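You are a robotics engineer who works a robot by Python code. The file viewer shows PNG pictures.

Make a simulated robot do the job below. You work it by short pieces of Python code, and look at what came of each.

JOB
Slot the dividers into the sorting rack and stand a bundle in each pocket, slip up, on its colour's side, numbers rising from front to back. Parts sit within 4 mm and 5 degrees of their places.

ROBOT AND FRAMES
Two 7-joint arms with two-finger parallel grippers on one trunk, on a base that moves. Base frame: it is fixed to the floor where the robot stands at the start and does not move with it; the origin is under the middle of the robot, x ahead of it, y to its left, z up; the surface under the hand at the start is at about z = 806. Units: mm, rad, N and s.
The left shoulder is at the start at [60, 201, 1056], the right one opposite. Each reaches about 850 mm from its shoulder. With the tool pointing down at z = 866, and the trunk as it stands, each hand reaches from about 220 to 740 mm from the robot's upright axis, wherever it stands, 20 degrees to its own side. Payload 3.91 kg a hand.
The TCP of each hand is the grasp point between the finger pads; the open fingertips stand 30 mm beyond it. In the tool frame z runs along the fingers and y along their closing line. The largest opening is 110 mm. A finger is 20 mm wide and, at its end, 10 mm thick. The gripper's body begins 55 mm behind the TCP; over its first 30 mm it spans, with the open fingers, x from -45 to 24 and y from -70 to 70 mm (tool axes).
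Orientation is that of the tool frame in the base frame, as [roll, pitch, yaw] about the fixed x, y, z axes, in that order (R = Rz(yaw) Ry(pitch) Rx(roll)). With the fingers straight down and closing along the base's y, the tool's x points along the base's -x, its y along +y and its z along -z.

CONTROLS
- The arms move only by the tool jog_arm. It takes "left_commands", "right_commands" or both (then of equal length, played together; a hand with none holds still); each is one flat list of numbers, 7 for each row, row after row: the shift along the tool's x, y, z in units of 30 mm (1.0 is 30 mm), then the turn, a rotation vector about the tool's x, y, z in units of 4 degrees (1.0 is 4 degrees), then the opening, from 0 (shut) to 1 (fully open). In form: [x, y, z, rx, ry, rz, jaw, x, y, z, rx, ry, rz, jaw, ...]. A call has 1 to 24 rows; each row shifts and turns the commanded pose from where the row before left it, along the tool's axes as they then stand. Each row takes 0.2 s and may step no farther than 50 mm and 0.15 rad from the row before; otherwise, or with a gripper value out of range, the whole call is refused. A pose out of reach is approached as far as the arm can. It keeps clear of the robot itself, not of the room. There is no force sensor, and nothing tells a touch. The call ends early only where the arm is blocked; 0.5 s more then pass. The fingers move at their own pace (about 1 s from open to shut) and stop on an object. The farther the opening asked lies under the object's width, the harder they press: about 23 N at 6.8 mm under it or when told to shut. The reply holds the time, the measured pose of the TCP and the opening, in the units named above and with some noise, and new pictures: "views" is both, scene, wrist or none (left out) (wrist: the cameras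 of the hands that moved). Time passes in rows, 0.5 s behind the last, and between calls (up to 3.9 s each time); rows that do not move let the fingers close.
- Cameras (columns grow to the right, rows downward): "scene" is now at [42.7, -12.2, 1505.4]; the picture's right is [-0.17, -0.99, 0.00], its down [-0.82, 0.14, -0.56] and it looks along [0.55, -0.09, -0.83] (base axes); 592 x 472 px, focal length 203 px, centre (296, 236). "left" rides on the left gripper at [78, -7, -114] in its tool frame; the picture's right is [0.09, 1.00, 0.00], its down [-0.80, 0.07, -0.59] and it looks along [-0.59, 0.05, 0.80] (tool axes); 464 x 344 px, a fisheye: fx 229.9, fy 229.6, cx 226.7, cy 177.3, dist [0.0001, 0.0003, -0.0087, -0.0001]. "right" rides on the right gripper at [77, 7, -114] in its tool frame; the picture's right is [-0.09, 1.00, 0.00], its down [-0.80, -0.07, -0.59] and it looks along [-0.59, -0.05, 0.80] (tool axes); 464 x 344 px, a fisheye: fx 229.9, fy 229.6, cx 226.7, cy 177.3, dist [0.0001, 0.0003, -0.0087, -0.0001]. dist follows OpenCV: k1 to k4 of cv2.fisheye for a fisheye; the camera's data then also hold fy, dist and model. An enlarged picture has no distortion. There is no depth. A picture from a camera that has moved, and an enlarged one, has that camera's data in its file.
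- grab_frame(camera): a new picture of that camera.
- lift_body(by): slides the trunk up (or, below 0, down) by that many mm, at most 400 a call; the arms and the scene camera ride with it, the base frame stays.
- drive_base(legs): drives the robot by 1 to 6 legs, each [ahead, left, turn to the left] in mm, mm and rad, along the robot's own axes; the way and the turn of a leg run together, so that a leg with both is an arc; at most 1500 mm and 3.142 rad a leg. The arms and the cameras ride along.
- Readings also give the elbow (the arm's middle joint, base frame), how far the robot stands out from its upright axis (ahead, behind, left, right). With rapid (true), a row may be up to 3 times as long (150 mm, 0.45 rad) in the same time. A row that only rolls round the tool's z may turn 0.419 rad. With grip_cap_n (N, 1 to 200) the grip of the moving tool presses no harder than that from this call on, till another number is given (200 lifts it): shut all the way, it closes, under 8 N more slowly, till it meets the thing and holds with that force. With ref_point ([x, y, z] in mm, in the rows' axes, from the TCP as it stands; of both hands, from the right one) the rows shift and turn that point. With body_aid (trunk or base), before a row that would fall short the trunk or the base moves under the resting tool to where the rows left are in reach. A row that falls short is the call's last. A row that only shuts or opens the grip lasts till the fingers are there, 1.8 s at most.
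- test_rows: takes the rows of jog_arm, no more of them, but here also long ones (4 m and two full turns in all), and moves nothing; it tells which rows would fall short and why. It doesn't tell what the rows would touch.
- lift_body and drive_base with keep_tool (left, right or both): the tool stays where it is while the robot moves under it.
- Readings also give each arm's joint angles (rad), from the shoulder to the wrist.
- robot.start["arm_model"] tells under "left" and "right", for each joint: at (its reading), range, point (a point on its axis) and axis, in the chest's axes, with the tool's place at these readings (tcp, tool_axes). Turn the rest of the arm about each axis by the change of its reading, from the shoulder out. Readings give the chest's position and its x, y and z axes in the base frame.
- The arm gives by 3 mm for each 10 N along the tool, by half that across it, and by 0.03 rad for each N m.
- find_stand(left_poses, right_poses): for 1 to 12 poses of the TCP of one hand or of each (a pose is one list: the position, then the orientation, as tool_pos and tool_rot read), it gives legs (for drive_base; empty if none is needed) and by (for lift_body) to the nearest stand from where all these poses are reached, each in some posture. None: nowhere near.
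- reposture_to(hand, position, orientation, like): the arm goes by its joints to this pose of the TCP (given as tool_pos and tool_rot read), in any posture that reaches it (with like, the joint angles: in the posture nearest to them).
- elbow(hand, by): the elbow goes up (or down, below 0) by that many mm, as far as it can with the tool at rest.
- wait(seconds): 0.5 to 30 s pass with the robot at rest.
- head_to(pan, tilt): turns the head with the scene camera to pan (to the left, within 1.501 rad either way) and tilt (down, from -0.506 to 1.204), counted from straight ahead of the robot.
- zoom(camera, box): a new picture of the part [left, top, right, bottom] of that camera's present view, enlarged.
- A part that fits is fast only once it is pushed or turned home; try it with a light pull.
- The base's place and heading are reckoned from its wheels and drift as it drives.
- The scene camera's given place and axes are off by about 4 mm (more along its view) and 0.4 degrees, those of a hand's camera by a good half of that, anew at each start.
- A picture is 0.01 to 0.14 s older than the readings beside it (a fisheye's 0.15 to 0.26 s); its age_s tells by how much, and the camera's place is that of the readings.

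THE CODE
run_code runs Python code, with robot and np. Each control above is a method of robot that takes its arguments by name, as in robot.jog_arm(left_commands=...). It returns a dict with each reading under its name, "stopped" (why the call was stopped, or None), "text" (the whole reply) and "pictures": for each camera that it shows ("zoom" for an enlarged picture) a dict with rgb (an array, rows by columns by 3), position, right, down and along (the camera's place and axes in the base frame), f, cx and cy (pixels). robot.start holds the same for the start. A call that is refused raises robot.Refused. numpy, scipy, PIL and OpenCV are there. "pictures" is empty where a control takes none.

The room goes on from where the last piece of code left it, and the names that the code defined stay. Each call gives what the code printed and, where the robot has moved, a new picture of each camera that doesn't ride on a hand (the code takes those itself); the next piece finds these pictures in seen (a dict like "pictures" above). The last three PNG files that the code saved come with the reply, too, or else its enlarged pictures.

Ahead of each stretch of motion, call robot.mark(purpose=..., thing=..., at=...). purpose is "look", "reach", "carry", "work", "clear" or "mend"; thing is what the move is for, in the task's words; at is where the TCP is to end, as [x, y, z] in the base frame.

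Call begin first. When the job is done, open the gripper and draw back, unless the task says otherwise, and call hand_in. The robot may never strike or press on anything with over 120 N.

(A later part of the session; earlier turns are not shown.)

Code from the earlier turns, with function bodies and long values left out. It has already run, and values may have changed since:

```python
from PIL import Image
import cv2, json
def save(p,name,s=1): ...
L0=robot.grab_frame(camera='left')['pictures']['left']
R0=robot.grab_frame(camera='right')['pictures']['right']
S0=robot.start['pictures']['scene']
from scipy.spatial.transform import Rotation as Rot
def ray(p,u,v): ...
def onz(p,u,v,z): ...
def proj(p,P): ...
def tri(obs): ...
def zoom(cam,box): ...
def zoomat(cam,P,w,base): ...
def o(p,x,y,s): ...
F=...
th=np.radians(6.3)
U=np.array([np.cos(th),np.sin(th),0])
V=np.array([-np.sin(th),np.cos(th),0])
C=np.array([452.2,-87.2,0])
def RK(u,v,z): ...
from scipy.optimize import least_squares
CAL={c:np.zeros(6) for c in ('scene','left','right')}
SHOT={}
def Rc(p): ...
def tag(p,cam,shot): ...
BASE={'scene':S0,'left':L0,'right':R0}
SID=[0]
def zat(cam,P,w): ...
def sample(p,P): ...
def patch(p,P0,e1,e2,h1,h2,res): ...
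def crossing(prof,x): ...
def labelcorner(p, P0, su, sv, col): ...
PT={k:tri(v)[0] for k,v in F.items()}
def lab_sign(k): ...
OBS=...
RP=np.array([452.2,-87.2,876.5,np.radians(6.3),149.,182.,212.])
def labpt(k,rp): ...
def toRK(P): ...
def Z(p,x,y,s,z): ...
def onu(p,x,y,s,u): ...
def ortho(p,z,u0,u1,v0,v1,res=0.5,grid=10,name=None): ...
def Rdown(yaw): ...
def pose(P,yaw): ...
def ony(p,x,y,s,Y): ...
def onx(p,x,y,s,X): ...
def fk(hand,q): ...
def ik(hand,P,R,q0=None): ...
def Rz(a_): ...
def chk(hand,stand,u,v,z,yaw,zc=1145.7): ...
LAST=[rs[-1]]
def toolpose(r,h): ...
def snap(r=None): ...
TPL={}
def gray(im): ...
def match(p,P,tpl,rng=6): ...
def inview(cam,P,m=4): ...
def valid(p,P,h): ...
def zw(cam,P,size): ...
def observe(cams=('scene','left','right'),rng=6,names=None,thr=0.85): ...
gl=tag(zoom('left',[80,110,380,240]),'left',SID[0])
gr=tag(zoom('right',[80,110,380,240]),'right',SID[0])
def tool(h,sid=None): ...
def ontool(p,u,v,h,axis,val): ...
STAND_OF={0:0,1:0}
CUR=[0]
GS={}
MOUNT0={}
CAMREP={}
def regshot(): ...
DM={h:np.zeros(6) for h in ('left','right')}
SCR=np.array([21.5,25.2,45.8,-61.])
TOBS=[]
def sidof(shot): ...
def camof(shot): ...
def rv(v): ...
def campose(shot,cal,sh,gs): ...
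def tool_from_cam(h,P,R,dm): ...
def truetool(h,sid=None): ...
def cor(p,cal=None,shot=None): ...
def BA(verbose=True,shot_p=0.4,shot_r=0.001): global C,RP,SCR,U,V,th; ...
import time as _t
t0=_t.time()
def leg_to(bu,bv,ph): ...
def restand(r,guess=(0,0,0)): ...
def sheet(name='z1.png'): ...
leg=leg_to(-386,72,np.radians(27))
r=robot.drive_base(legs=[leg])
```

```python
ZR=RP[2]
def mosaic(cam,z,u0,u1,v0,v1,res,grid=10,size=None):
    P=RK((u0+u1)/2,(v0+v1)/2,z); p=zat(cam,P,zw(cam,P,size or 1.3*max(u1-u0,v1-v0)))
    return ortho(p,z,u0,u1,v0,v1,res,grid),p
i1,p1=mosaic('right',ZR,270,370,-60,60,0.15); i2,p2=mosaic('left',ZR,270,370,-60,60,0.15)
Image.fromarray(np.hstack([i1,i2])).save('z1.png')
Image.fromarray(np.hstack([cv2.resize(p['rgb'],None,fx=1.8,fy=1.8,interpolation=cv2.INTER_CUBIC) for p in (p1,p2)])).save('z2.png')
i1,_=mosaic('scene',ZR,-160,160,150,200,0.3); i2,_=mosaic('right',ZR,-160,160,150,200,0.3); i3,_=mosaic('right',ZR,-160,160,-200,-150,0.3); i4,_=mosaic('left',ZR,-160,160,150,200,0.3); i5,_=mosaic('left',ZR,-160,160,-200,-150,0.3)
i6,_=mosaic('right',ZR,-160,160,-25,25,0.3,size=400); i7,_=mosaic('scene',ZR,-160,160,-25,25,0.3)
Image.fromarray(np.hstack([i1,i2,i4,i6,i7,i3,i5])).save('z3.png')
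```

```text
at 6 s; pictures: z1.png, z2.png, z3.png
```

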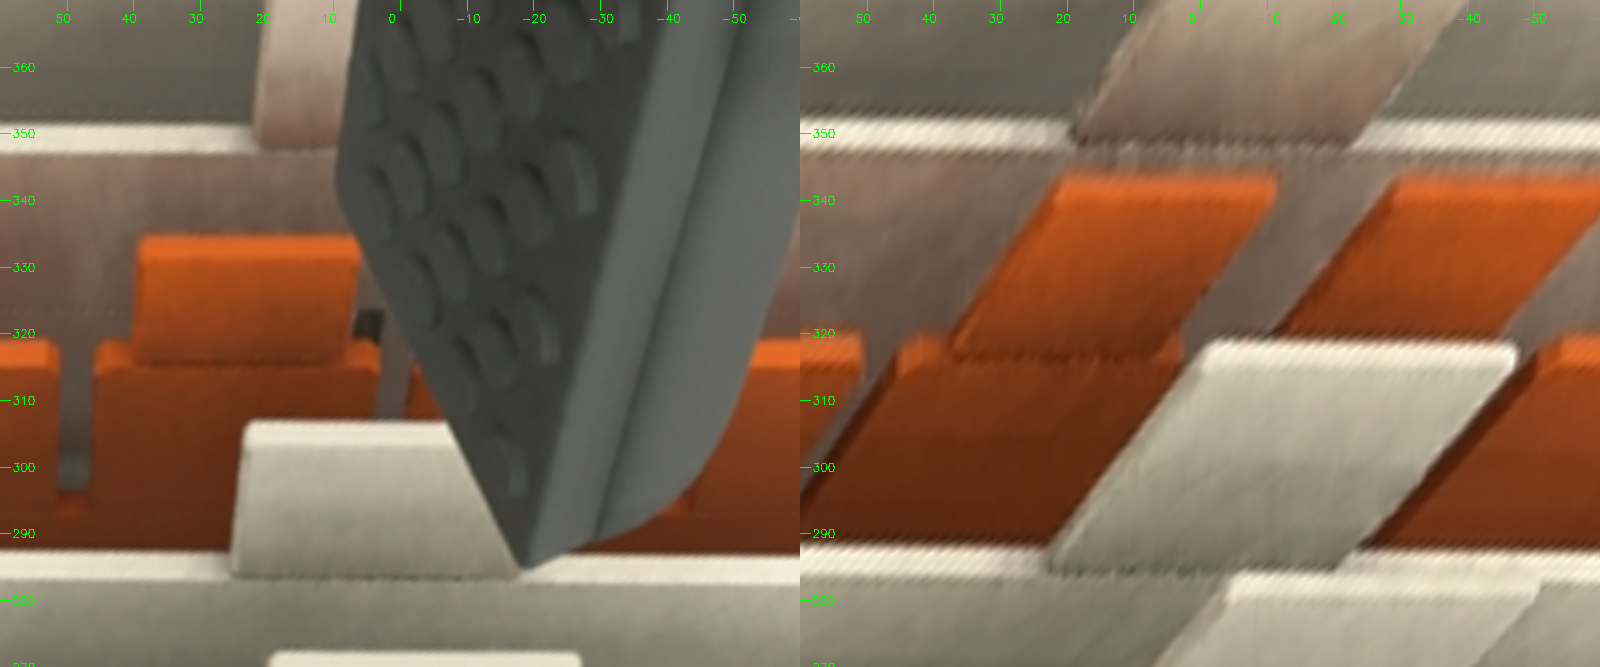

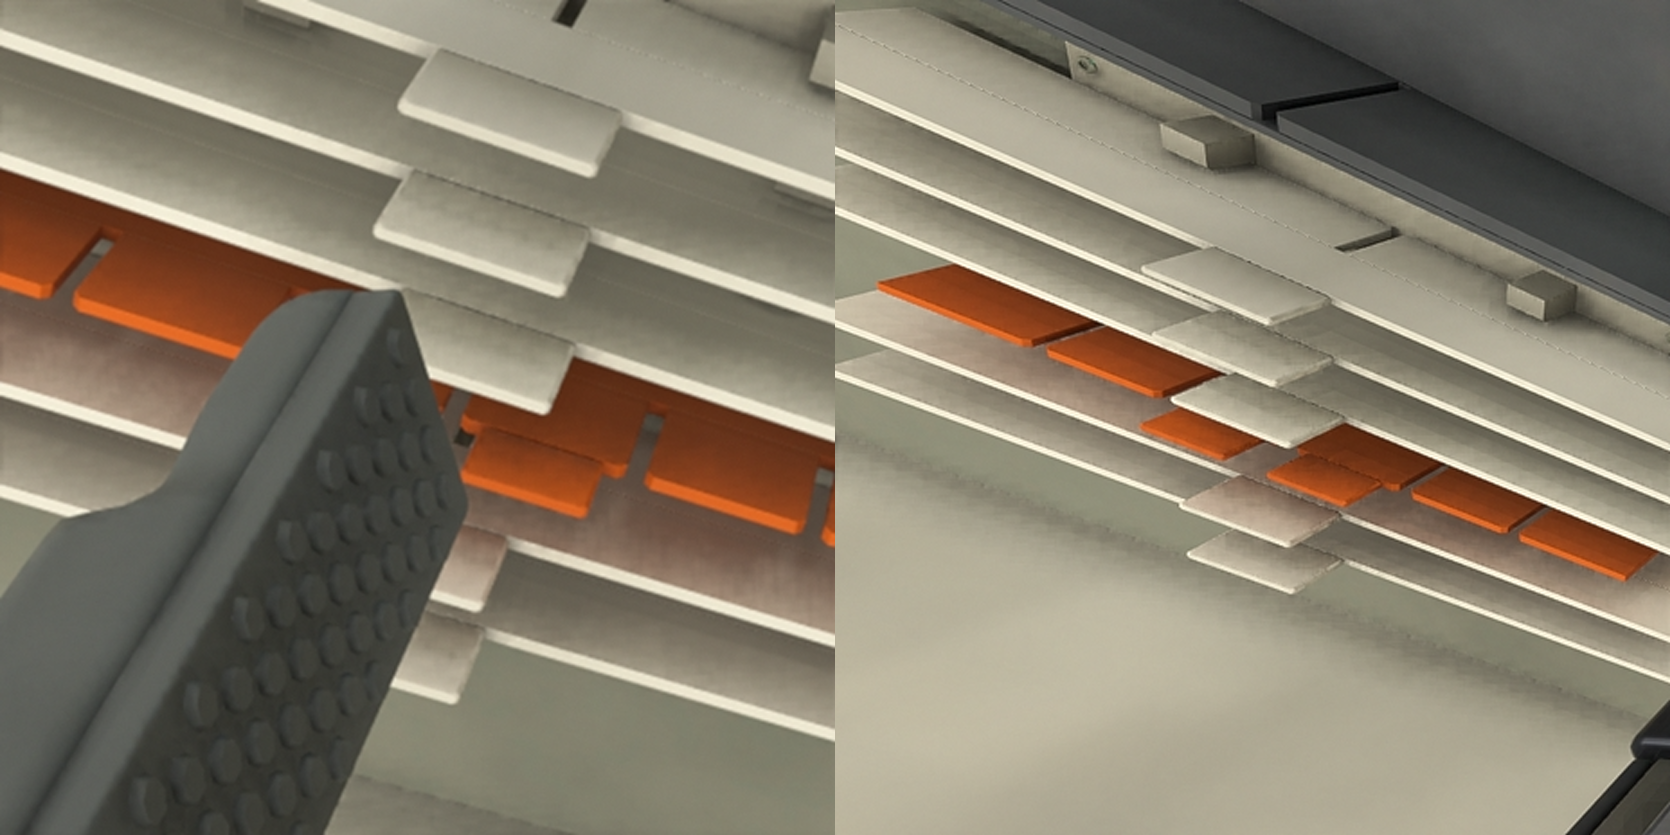

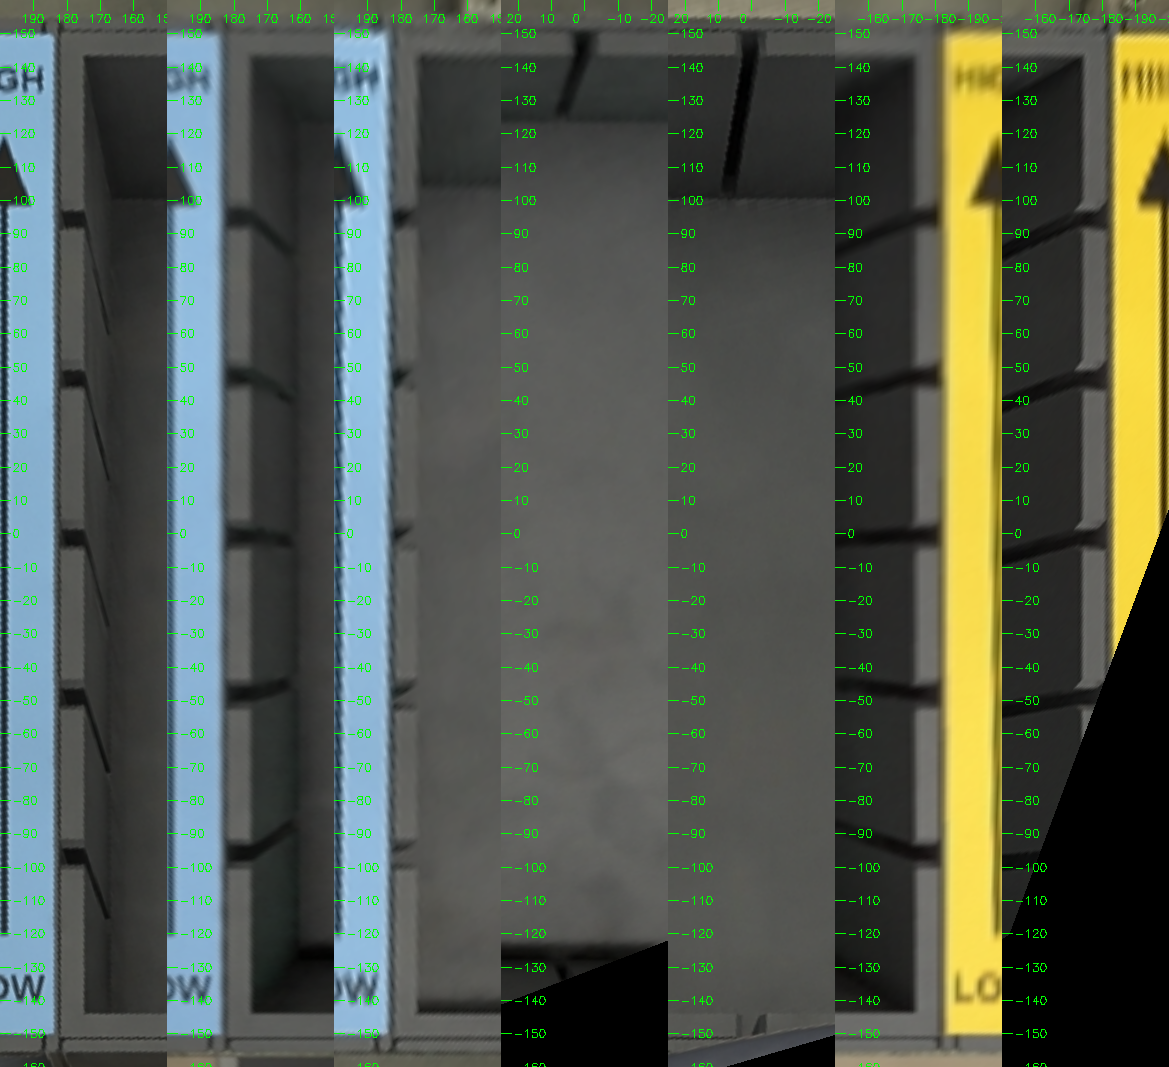

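```python
def vort(p,axis,val,a0,a1,z0,z1,res=0.2,grid=10,gain=1.0):
    aa=np.arange(a1,a0,-res); zz_=np.arange(z1,z0,-res)
    P=(C+val*U+aa[None,:,None]*V if axis=='u' else C+val*V+aa[None,:,None]*U)+zz_[:,None,None]*np.array([0,0,1.])
    im=np.ascontiguousarray(np.clip(sample(p,P)*gain,0,255).astype(np.uint8))
    for g in np.arange(np.ceil(z0/grid)*grid,z1,grid):
        y=int(round((z1-g)/res)); cv2.line(im,(0,y),(10,y),(0,255,0),1); cv2.putText(im,'%d'%g,(12,y+4),0,0.38,(0,255,0),1)
    for g in np.arange(np.ceil(a0/grid)*grid,a1,grid):
        x=int(round((a1-g)/res)); cv2.line(im,(x,0),(x,10),(0,255,0),1); cv2.putText(im,'%d'%g,(x-12,22),0,0.38,(0,255,0),1)
    return im
def vz(cam,axis,val,a0,a1,z0,z1,res=0.2,grid=10,gain=1.,size=None):
    P=RK(val,(a0+a1)/2,(z0+z1)/2) if axis=='u' else RK((a0+a1)/2,val,(z0+z1)/2)
    return vort(zat(cam,P,zw(cam,P,size or 1.3*max(a1-a0,z1-z0))),axis,val,a0,a1,z0,z1,res,grid,gain)
Image.fromarray(np.hstack([vz(c_,'u',143.5,-25,25,790,890,gain=2) for c_ in ('scene','left','right')]+[vz(c_,'u',218.8,-35,35,790,890) for c_ in ('scene','right')])).save('z1.png')
ims=[mosaic(c_,ZR,205,395,*vv,0.2)[0] for c_ in ('scene','right') for vv in ((135,195),(-195,-135))]
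Image.fromarray(np.hstack(ims)).save('z2.png')
```

```text
at 6 s; pictures: z1.png, z2.png
```

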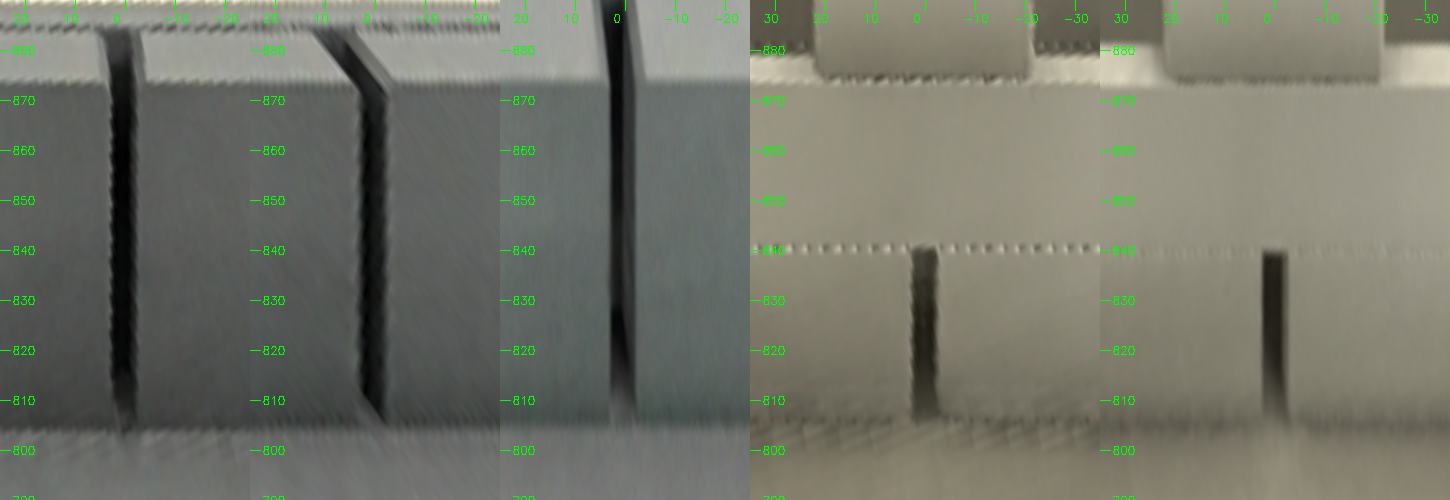

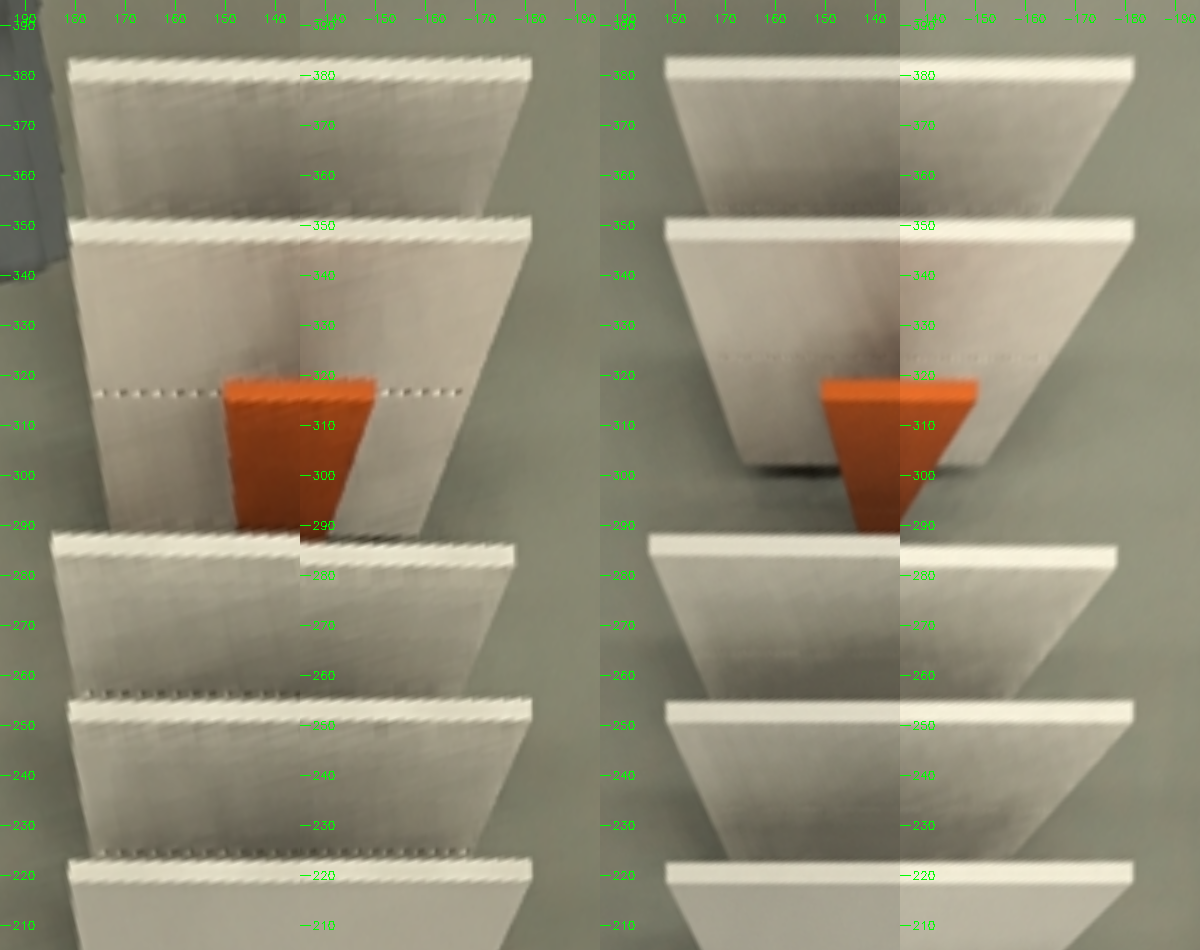

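```python
JAW={'left':1.0,'right':1.0}
def Rrel(deg): return Rdown(th+np.radians(deg))
def dense(pts,blend):
    pts=[np.array(p,float) for p in pts]; out=[pts[0]]
    bl=blend if hasattr(blend,'__len__') else [blend]*(len(pts)-2)
    for i in range(1,len(pts)-1):
        a_,b_,c_=pts[i-1:i+2]; la=np.linalg.norm(b_-a_); lc=np.linalg.norm(c_-b_)
        r_=bl[i-1]; r1,r2=(r_ if hasattr(r_,'__len__') else (r_,r_))
        r1=min(r1,la*(1 if i==1 else .5)); r2=min(r2,lc*(1 if i==len(pts)-2 else .5))
        s_=b_+(a_-b_)/la*r1; e_=b_+(c_-b_)/lc*r2
        for t in np.linspace(0,1,25): out.append((1-t)**2*s_+2*t*(1-t)*b_+t*t*e_)
    out.append(pts[-1]); out=np.array(out)
    s_=np.r_[0,np.cumsum(np.linalg.norm(np.diff(out,axis=0),axis=1))]
    ss=np.linspace(0,s_[-1],600); return np.stack([np.interp(ss,s_,out[:,k]) for k in range(3)],1),ss
def plan(h,pts,R1=None,jaw=None,blend=40,vmax=45,acc=14,rot=(0,1),jw=(0,1),start=None,slow=None,nmin=1,wmax=0.14):
    P0,R0=start if start is not None else truetool(h)
    R1=R0 if R1 is None else R1; j0=JAW[h] if start is None or len(start)<3 else start[2]; j1=j0 if jaw is None else jaw
    X,ss=dense([P0]+list(pts),blend); L=max(ss[-1],1e-6); ds=L/599; fr=ss/L
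    w=Rot.from_matrix(R0.T@R1).as_rotvec(); ang=np.linalg.norm(w)
    def sm(f,ab): t=np.clip((f-ab[0])/(ab[1]-ab[0]),0,1); return 0.5*t+0.5*t*t*(3-2*t)
    ro=sm(fr,rot); v=np.minimum(vmax,wmax/np.maximum(ang*np.gradient(ro,ds),1e-9))
    if slow:
        for (s0,s1,vv) in slow: s0=s0 if s0>=0 else L+s0; s1=L if s1 is None else (s1 if s1>0 else L+s1); v=np.where((ss>=s0)&(ss<=s1),np.minimum(v,vv),v)
    v[0]=min(v[0],acc*.5); v[-1]=min(v[-1],acc*.4)
    for i in range(1,600): v[i]=min(v[i],np.sqrt(v[i-1]**2+2*acc*ds))
    for i in range(598,-1,-1): v[i]=min(v[i],np.sqrt(v[i+1]**2+2*acc*ds))
    t=np.r_[0,np.cumsum(ds/(0.5*(v[1:]+v[:-1])))]; n=max(int(np.ceil(t[-1])),nmin)
    poses=[]
    for tt in np.linspace(0,t[-1],n+1)[1:]:
        f=np.interp(tt,t,fr); poses.append((np.array([np.interp(f,fr,X[:,k]) for k in range(3)]),R0@rv(w*sm(f,rot)),j0+(j1-j0)*float(np.clip((f-jw[0])/(jw[1]-jw[0]),0,1))))
    return (P0,R0),poses
def torows(st,poses):
    P,R=st[:2]; rows=[]
    for P1,R1,j in poses:
        rows.append(list(R.T@(P1-P)/30)+list(np.degrees(Rot.from_matrix(R.T@R1).as_rotvec())/4)+[float(np.clip(j,0,1))]); P,R=P1,R1
    return rows
def flat(rows): return [float(x) for r_ in rows for x in r_]
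def send(h,rows,**kw):
    for i in range(0,len(rows),24):
        r=robot.jog_arm(**{h+'_commands':flat(rows[i:i+24])},**kw); JAW[h]=rows[min(i+23,len(rows)-1)][6]
        if r['stopped']: print('STOPPED',r['stopped']); break
    LAST[0]=r; return r
def test(h,rows):
    return robot.test_rows(**{h+'_commands':flat(rows[:24])})['text']
def state(h,Rt=None):
    P,R=truetool(h); r=LAST[0]
    e='' if Rt is None else 'rot err(u,v,z deg) %s'%(Rz(-th)@np.degrees(Rot.from_matrix(R@Rt.T).as_rotvec()))
    print(h,'t=%.1f'%r['time'],'true',toRK(P),e,'read',toRK(np.array(r[h+'_tool_pos'])),'open',r[h+'_opening'],'q',r[h+'_joint angles'],'chest z',r['chest position'][2])
def look(r=None): snap(r); regshot()
def mark(purpose,thing,P): robot.mark(purpose=purpose,thing=thing,at=[float(x) for x in P])
st,ps=plan('right',[RK(317,0,1060),RK(317,0,950)],Rrel(-90),jaw=18/110,blend=[(200,100)],rot=(0,.85),jw=(.1,.7))
rows=torows(st,ps); print(len(rows),test('right',rows))
mark('reach','red long divider',RK(317,0,883))
r=send('right',rows); look(r); state('right',Rrel(-90)); print(r['text'])
sheet()
```

```text
13 every row is in reach
right t=9.5 true [314.74   1.74 951.43] rot err(u,v,z deg) [-0.03 -0.15 -0.43] read [315.34   0.89 951.1 ] open 18.4 q [0.382, 0.956, 0.194, 1.037, -0.555, 1.117, -1.15] chest z 1145.0
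time: 9.5
left_tool_pos: [320.5, 304.0, 1205.6]
left_tool_rot: [-3.141, -0.002, -2.568]
left_opening: 110.0
left_joint angles: [-0.379, 0.232, -0.035, 1.639, -0.326, 1.401, 0.421]
left_elbow: [14.0, 256.8, 1464.7]
right_tool_pos: [765.2, -48.6, 951.1]
right_tool_rot: [-3.137, 0.004, -1.459]
right_opening: 18.4
right_joint angles: [0.382, 0.956, 0.194, 1.037, -0.555, 1.117, -1.15]
right_elbow: [520.2, -190.5, 1290.8]
right joints allow a turn about the tool's z of: [4.712, -1.92]
trunk travel left (down, up): [-590.0, 0.0]
robot x, y, heading: [57.1, -55.9, 0.572]
stands out: [660.0, 287.0, 357.0, 470.0]
chest position: [59.8, -54.9, 1145.0]
chest axes: [[0.8409, 0.5412, -0.0022], [-0.5412, 0.8409, 0.0005], [0.0021, 0.0008, 1.0]]
head pan, tilt: [-0.169, 0.981]
at 9 s; pictures: scene, z1.png
```

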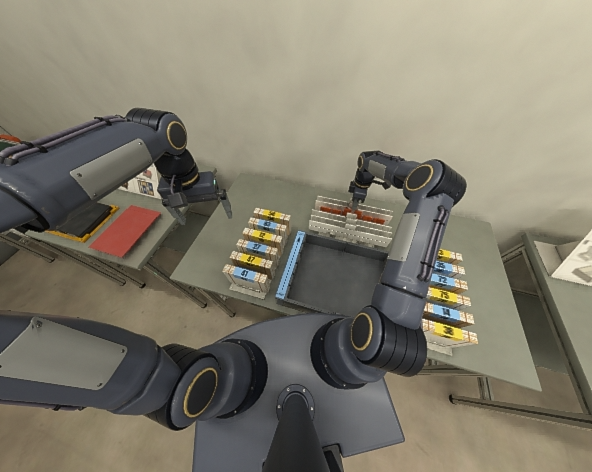

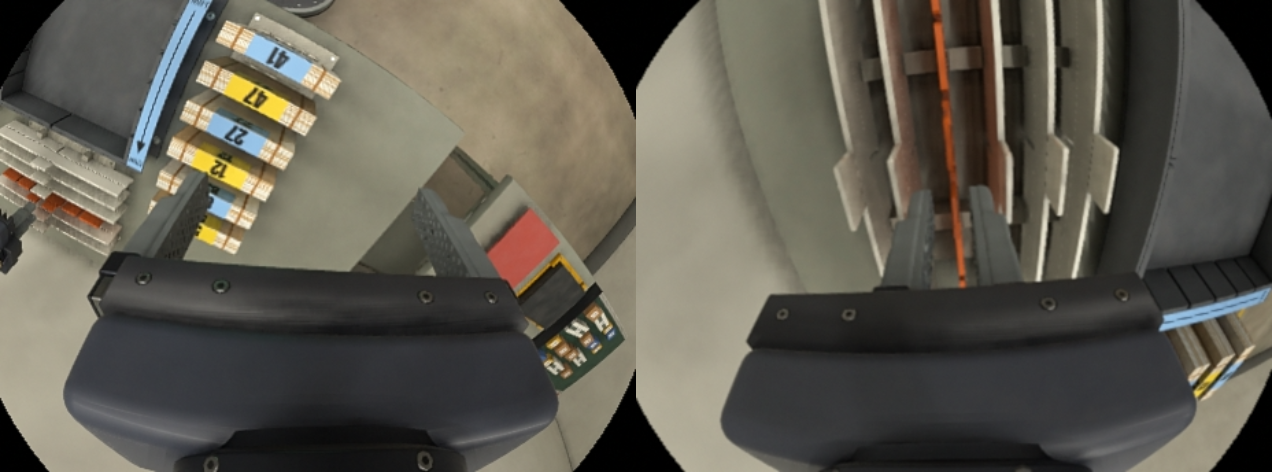

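```python
observe(rng=6)
pw=tag(zoom('right',[130,0,330,200]),'right',SID[0])
i1=ortho(pw,873.3,240,400,-200,100,0.25,10)
Image.fromarray(i1).save('z1.png')
T,R=truetool('right')
zs=zat('scene',T,99); zl_=zat('left',T,78)
def mk(p,Ps,s=2):
    im=cv2.resize(p['rgb'],None,fx=s,fy=s,interpolation=cv2.INTER_CUBIC)
    for uv in proj(cor(p),np.array(Ps)): cv2.drawMarker(im,(int(round(uv[0]*s-.5)),int(round(uv[1]*s-.5))),(0,255,0),cv2.MARKER_CROSS,9,1)
    return im
Ps=[T+R@[x,y,30] for x in(-9,9) for y in(-9.2,9.2)]
Image.fromarray(mk(zs,Ps)).save('z2.png'); Image.fromarray(mk(zl_,Ps)).save('z3.png')
```

```text
scene: n41(-0.2,-0.0) n47(-0.2,0.0) n27(-0.4,-0.0) n12(-0.3,0.0) n83(-0.3,0.2) n54(-0.4,0.2) n38(0.5,0.1) n14(0.5,0.2) n75(0.4,0.2) n72(0.5,0.4) bH(-0.2,0.2) bL(-0.1,-0.0)
left: n41(-0.8,0.5) n47(-0.8,0.7) n27(-0.8,0.6) n12(-0.7,0.8) bH(-0.5,1.0) yH(0.2,1.2)
right: n47(-1.8,1.9) bL(-2.4,2.3)
at 9 s; pictures: z1.png, z2.png, z3.png
```

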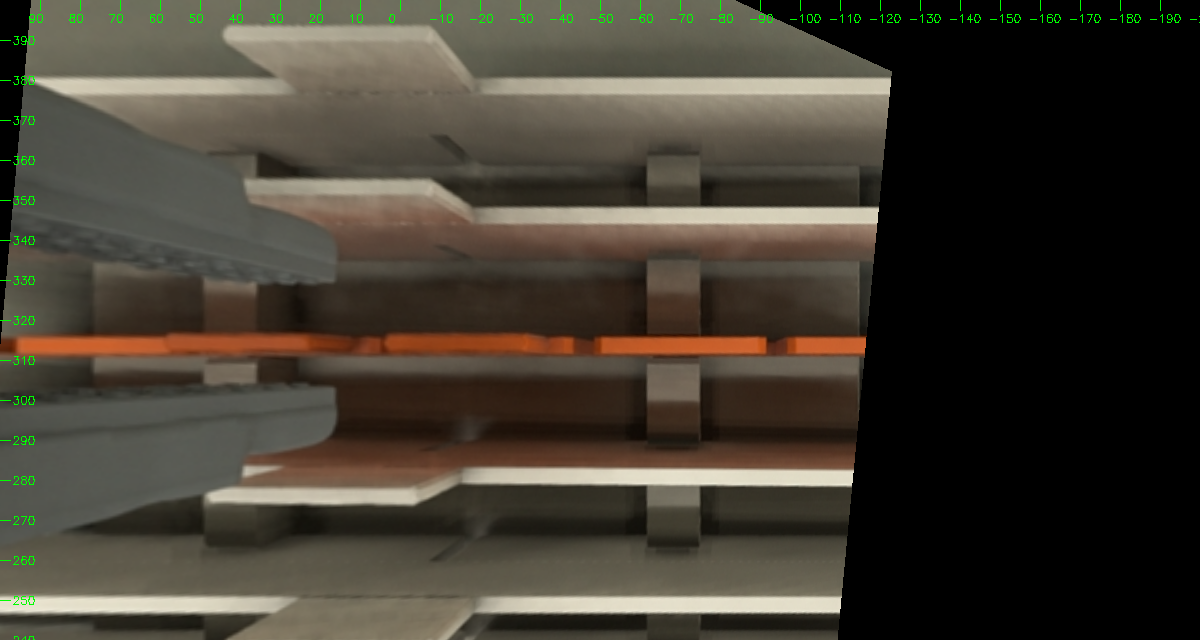

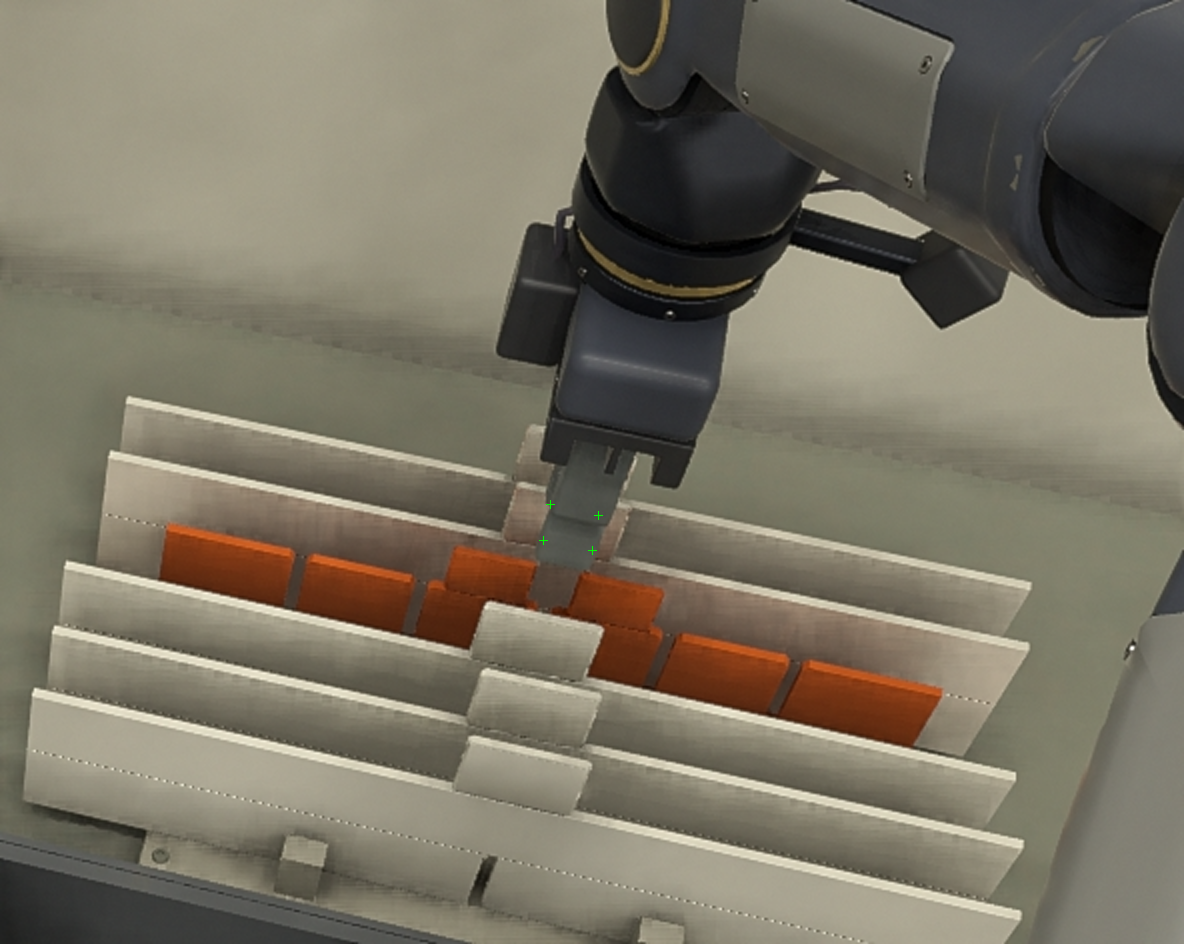

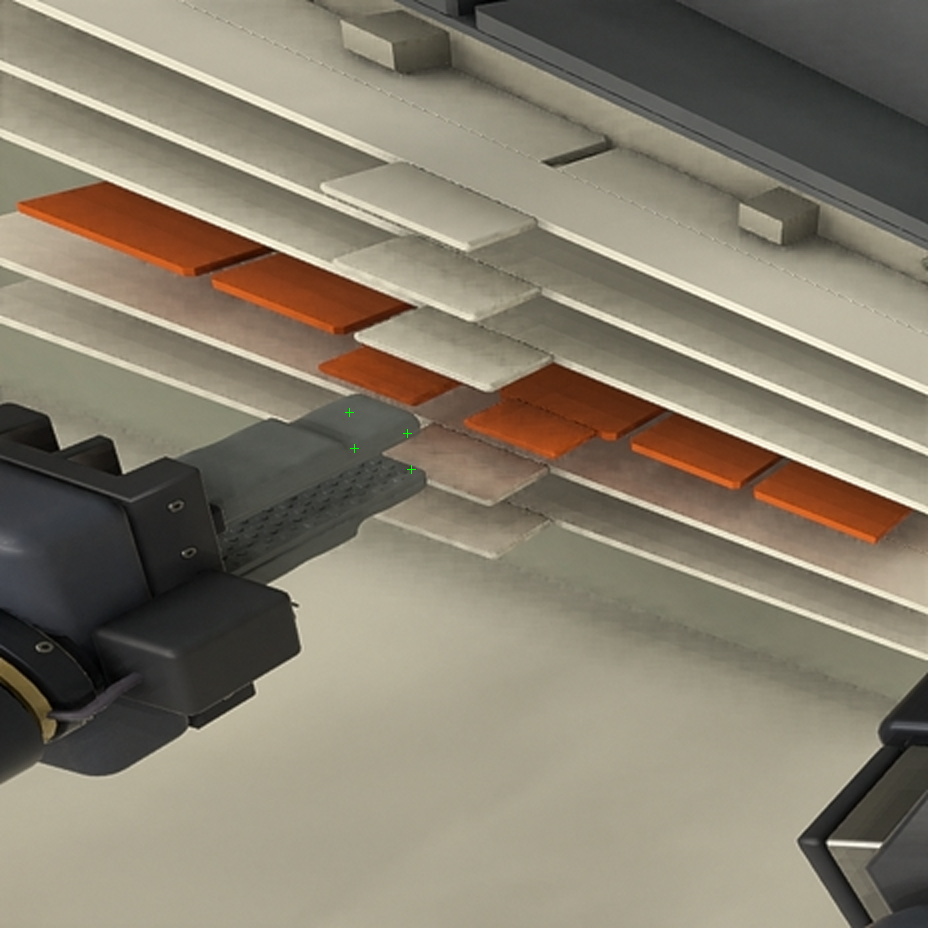

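```python
import inspect
LOBS=[]
def band(p,P,ea,el,width,rng=5,half=4,ch=lambda im:im[...,0],sign=1):
    im,aa,bb=patch(p,P,ea,el,width/2+rng+1,half,0.1); pr=ch(im).mean(0)*sign; g=np.gradient(pr)
    best=None
    for k in range(int(width*8),int(width*12.5)):
        sc_=np.minimum(g[:-k],-g[k:]); i=sc_.argmax()
        if best is None or sc_[i]>best[0]: best=(sc_[i],i,i+k)
    def cen(i,s_):
        lo,hi=max(i-7,0),min(i+8,len(g)); w=np.clip(s_*g[lo:hi]-0.3*s_*g[i],0,None); return (w*aa[lo:hi]).sum()/max(w.sum(),1e-9)
    e1,e2=cen(best[1],1),cen(best[2],-1)
    return (e1+e2)/2,e2-e1,best[0]
def addl(p,P,axis,val,sg=0.25):
    uv=proj(cor(p),P); LOBS.append((p['shot'],(uv[0]-p['cx'])/p['f'],(uv[1]-p['cy'])/p['f'],axis,val,P[2]-RP[2],sg))
def BA(verbose=True,shot_p=0.5,shot_r=0.0012,free=None):
    global RP,C,U,V,th,SCR
    cams=['scene','left','right']
    names=sorted({ob[0] for ob in OBS if ob[0] not in F}); alln=names+list(F)
    shots=sorted({ob[1]['shot'] for ob in OBS}|{t[2]['shot'] for t in TOBS}|{t[0]+str(sidof(t[2]['shot'])) for t in TOBS}|{l[0] for l in LOBS})
    stands=sorted({STAND_OF[sidof(s_)] for s_ in shots}-{CUR[0]})
    si=np.array([shots.index(ob[1]['shot']) for ob in OBS]); pi=np.array([alln.index(ob[0]) for ob in OBS])
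    xy=np.array([[(ob[2]-ob[1]['cx'])/ob[1]['f'],(ob[3]-ob[1]['cy'])/ob[1]['f']] for ob in OBS]); w=np.array([ob[1]['f']/ob[4] for ob in OBS])[:,None]
    li=np.array([shots.index(l[0]) for l in LOBS]); ld=np.array([[l[1],l[2],1.] for l in LOBS]); la=np.array([l[3]=='u' for l in LOBS]); lv,lz,ls=np.array([l[4:7] for l in LOBS]).T
    P0=np.array([CAMREP[s_][0] for s_ in shots]); R0_=np.array([CAMREP[s_][1] for s_ in shots]); ci=np.array([cams.index(camof(s_)) for s_ in shots])
    ki=np.array([(stands+[CUR[0]]).index(STAND_OF[sidof(s_)]) for s_ in shots]); ns=len(shots); nk=len(stands)
    pt0=np.array([PT[n] for n in names])
    x0=np.concatenate([CAL[c_] for c_ in cams]+[DM['left'],DM['right'],SCR,RP]+[GS.get(k,np.zeros(6)) for k in stands]+[SHOT.get(s_,np.zeros(6)) for s_ in shots]+[pt0.ravel()])
    def un(x):
        i=41; g=x[i:i+6*nk].reshape(-1,6); i+=6*nk; sh=x[i:i+6*ns].reshape(-1,6); i+=6*ns
        return x[:18].reshape(3,6),{'left':x[18:24],'right':x[24:30]},x[30:34],x[34:41],g,sh,x[i:].reshape(-1,3)
    sc=np.array([[2.3,2.3,4]+[np.radians(.25)]*3]+[[1.5,1.5,2.2]+[np.radians(.17)]*3]*2)
    def res(x):
        cal,dm,scr,rp,g,sh,pt=un(x); d=cal[ci]+sh
        P=P0+np.einsum('nij,nj->ni',R0_,d[:,:3]); R=R0_@rv(d[:,3:])
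        g1=np.vstack([g,np.zeros((1,6))])[ki]; G=rv(g1[:,[4,5,2]])
        P=np.einsum('nij,nj->ni',G,P-[450,0,880])+[450,0,880]+g1[:,[0,1,3]]; R=G@R
        X=np.vstack([pt,[labpt(k,rp) for k in F]])
        q=np.einsum('nji,nj->ni',R[si],X[pi]-P[si]); r=[((q[:,:2]/q[:,2:]-xy)*w).ravel()]
        d=np.einsum('nij,nj->ni',R[li],ld); Q=P[li]+d*((rp[2]+lz-P[li][:,2])/d[:,2])[:,None]; Q=Q[:,:2]-rp[:2]; cs,sn=np.cos(rp[3]),np.sin(rp[3])
        r.append((np.where(la,Q@[cs,sn],Q@[-sn,cs])-lv)/ls)
        tc={}
        for h,ft,p,u,v,sg in TOBS:
            key=h+str(sidof(p['shot']))
            if key not in tc: j=shots.index(key); tc[key]=tool_from_cam(h,P[j],R[j],dm)
            T,Rt=tc[key]
            loc=np.array(ft[1]) if ft[0]=='p' else np.array([scr[0],[-scr[2],-scr[1],scr[1],scr[2]][ft[1]],scr[3]])
            j=shots.index(p['shot']); q=R[j].T@(T+Rt@loc-P[j]); r.append((q[:2]/q[2]*p['f']+[p['cx']-u,p['cy']-v])/sg)
        r.append((cal/sc).ravel()); r.append((sh/([shot_p]*3+[shot_r]*3)).ravel()); r.append((g/[30,30,0.05,0.7,0.001,0.001]).ravel())
        for i,h in ((1,'left'),(2,'right')):
            r.append((dm[h][:3]-MOUNT0[h][1]@cal[i][:3])/1.2); r.append((dm[h][3:]-cal[i][3:])/0.0015)
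        r.append(((pt-pt0)/200).ravel())
        return np.concatenate(r)
    sol=least_squares(res,x0,x_scale='jac',loss='soft_l1',f_scale=2,max_nfev=20)
    cal,dm,SCR,rp,g,sh,pt=un(sol.x); RP=rp
    CAL.update(zip(cams,cal)); DM.update(dm); GS.update(zip(stands,g)); SHOT.update(zip(shots,sh)); PT.update(zip(names,pt)); PT.update({k:labpt(k,rp) for k in F})
    th=rp[3]; C=np.array([rp[0],rp[1],0]); U=np.array([np.cos(th),np.sin(th),0]); V=np.array([-np.sin(th),np.cos(th),0])
    if verbose:
        r=res(sol.x); n0=2*len(OBS); ro=r[:n0].reshape(-1,2); rl=r[n0:n0+len(LOBS)]; rt=r[n0+len(LOBS):n0+len(LOBS)+2*len(TOBS)]
        print('n',len(OBS),'rms %.2f line %.2f (max %.1f) tool %.2f'%(np.sqrt((ro**2).mean()),np.sqrt((rl**2).mean()),np.abs(rl).max(),np.sqrt((rt**2).mean())),'worst',[(OBS[i][0],OBS[i][1]['shot'],ro[i].round(1).tolist()) for i in np.argsort(-np.abs(ro).max(1))[:3]])
        for c_ in cams: print(' ',c_,CAL[c_][:3],np.degrees(CAL[c_][3:]),'' if c_=='scene' else (DM[c_][:3],np.degrees(DM[c_][3:])),'shot',SHOT.get(c_+str(SID[0]),np.zeros(6))*[1,1,1,57.3,57.3,57.3])
        print('  RP',rp,'%.3f'%np.degrees(rp[3]),'GS',{k:(v[[0,1,3]],np.degrees(v[[2,4,5]])) for k,v in GS.items()})
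ZD=RP[2]-0.3
for u0 in (253,317,349,381):
    for v in ((-110,-60,70) if u0==317 else (-105,-60)):
        P=RK(u0-3,v,ZD); c_,w_,g_=band(pw,P,U,V,4,rng=3); print(u0,v,round(c_-3,2),round(w_,2),round(g_,1)); addl(pw,P+U*c_,'u',u0)
for v0 in (-96,-48):
    P=RK(313.8,v0+2.3,ZD); c_,w_,g_=band(pw,P,V,U,6.5,rng=2,half=1,sign=-1); print('notch',v0,round(c_+2.3,2),w_,g_)
    if v0==-96: addl(pw,P+V*c_,'v',v0,0.5)
P=RK(313.8,-72+2.3,ZD); c_,w_,g_=band(pw,P,V,U,40,rng=2,half=1); print('seg',c_+2.3,w_,g_); addl(pw,P+V*c_,'v',-72,0.3)
for u0 in (221,253,317,349,381):
    for v in (-135,135):
        P=RK(u0,v,ZD); c_,w_,g_=band(zs,P,U,V,4,rng=3); print('scene',u0,v,round(c_,2),round(w_,2),round(g_,1))
BA(); state('right',Rrel(-90))
Image.fromarray(ortho(pw,ZD,290,345,-120,100,0.2,10)).save('z1.png')
```

```text
253 -105 -4.12 4.08 15.3
253 -60 -4.12 4.11 13.7
317 -110 -3.23 4.08 12.5
317 -60 -3.25 4.16 11.2
317 70 -3.31 3.85 6.3
349 -105 -2.79 4.16 11.1
349 -60 -2.81 4.13 9.5
381 -105 -2.41 4.13 8.6
381 -60 -2.43 4.12 7.0
notch -96 1.92 5.28539106902976 7.635662
notch -48 1.3 7.0087522053265126 6.417328
Traceback (most recent call last):
  File "code26", line 70, in <module>
    P=RK(313.8,-72+2.3,ZD); c_,w_,g_=band(pw,P,V,U,40,rng=2,half=1); print('seg',c_+2.3,w_,g_); addl(pw,P+V*c_,'v',-72,0.3)
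                                     ~~~~^^^^^^^^^^^^^^^^^^^^^^^^^^
  File "code26", line 8, in band
    sc_=np.minimum(g[:-k],-g[k:]); i=sc_.argmax()
                                     ~~~~~~~~~~^^
ValueError: attempt to get argmax of an empty sequence
at 9 s; pictures: none, as the robot has not moved
```

```python
def band(p,P,ea,el,width,rng=5,half=4,ch=lambda im:im[...,0],sign=1):
    im,aa,bb=patch(p,P,ea,el,width/2+rng+2,half,0.1); pr=ch(im).mean(0)*sign; g=np.gradient(pr)
    best=None; dw=min(0.25*width,2.5)
    for k in range(int((width-dw)*10),int((width+dw)*10)):
        sc_=np.minimum(g[:-k],-g[k:]); i=sc_.argmax()
        if best is None or sc_[i]>best[0]: best=(sc_[i],i,i+k)
    def cen(i,s_):
        lo,hi=max(i-7,0),min(i+8,len(g)); w=np.clip(s_*g[lo:hi]-0.3*s_*g[i],0,None); return (w*aa[lo:hi]).sum()/max(w.sum(),1e-9)
    e1,e2=cen(best[1],1),cen(best[2],-1)
    return (e1+e2)/2,e2-e1,best[0]
P=RK(313.8,-72+2.3,ZD); c_,w_,g_=band(pw,P,V,U,42,rng=2,half=1); print('seg',c_+2.3,w_,g_); addl(pw,P+V*c_,'v',-72,0.3)
for u0 in (221,253,317,349,381):
    out=[]
    for v in (-135,135):
        P=RK(u0,v,ZD); c_,w_,g_=band(zs,P,U,V,4,rng=2); out+=[round(c_,2),round(w_,2),round(g_,1)]
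    print('scene',u0,out)
BA(); state('right',Rrel(-90))
Image.fromarray(ortho(pw,ZD,290,345,-120,100,0.2,10)).save('z1.png')
```

```text
seg 1.1798907064989743 41.22014982808054 6.3707886
scene 221 [np.float64(0.16), np.float64(4.04), np.float32(5.1), np.float64(-0.19), np.float64(4.11), np.float32(5.4)]
scene 253 [np.float64(0.29), np.float64(4.05), np.float32(6.2), np.float64(-0.11), np.float64(4.06), np.float32(6.6)]
scene 317 [np.float64(0.29), np.float64(3.65), np.float32(2.2), np.float64(-0.0), np.float64(4.01), np.float32(3.7)]
scene 349 [np.float64(0.3), np.float64(4.07), np.float32(5.2), np.float64(-0.04), np.float64(4.1), np.float32(5.0)]
scene 381 [np.float64(0.32), np.float64(4.11), np.float32(4.9), np.float64(0.01), np.float64(4.07), np.float32(5.0)]
n 165 rms 0.24 line 0.63 (max 1.4) tool 0.48 worst [('d1_tr', 'scene0', [0.6, 1.4]), ('b_near_out', 'left0', [-0.7, -1.0]), ('b_near_in', 'left0', [-0.9, -0.1])]
  scene [-0.24  0.82 -4.52] [0.11 0.23 0.14]  shot [-0.07  0.07 -0.34 -0.01  0.01  0.04]
  left [-1.86  0.7  -0.54] [-0.08  0.2   0.24] (array([-0.73, -1.66, -0.17]), array([-0.1 ,  0.21,  0.24])) shot [-0.21  0.08  0.15 -0.01 -0.05  0.04]
  right [-0.55 -2.85 -1.  ] [ 0.19 -0.21 -0.11] (array([ 1.41, -1.47,  0.22]), array([ 0.18, -0.3 , -0.1 ])) shot [-0.49 -0.25  0.02 -0.01  0.03 -0.04]
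  RP [449.21 -86.45 875.88   0.12 149.32 183.06 213.01] 6.643 GS {0: (array([-1.95,  3.21,  0.3 ]), array([ 0.35,  0.  , -0.02]))}
right t=9.5 true [317.97   0.45 951.27] rot err(u,v,z deg) [-0.02 -0.15 -0.37] read [318.25   1.04 951.1 ] open 18.4 q [0.382, 0.956, 0.194, 1.037, -0.555, 1.117, -1.15] chest z 1145.0
at 9 s; pictures: z1.png
```

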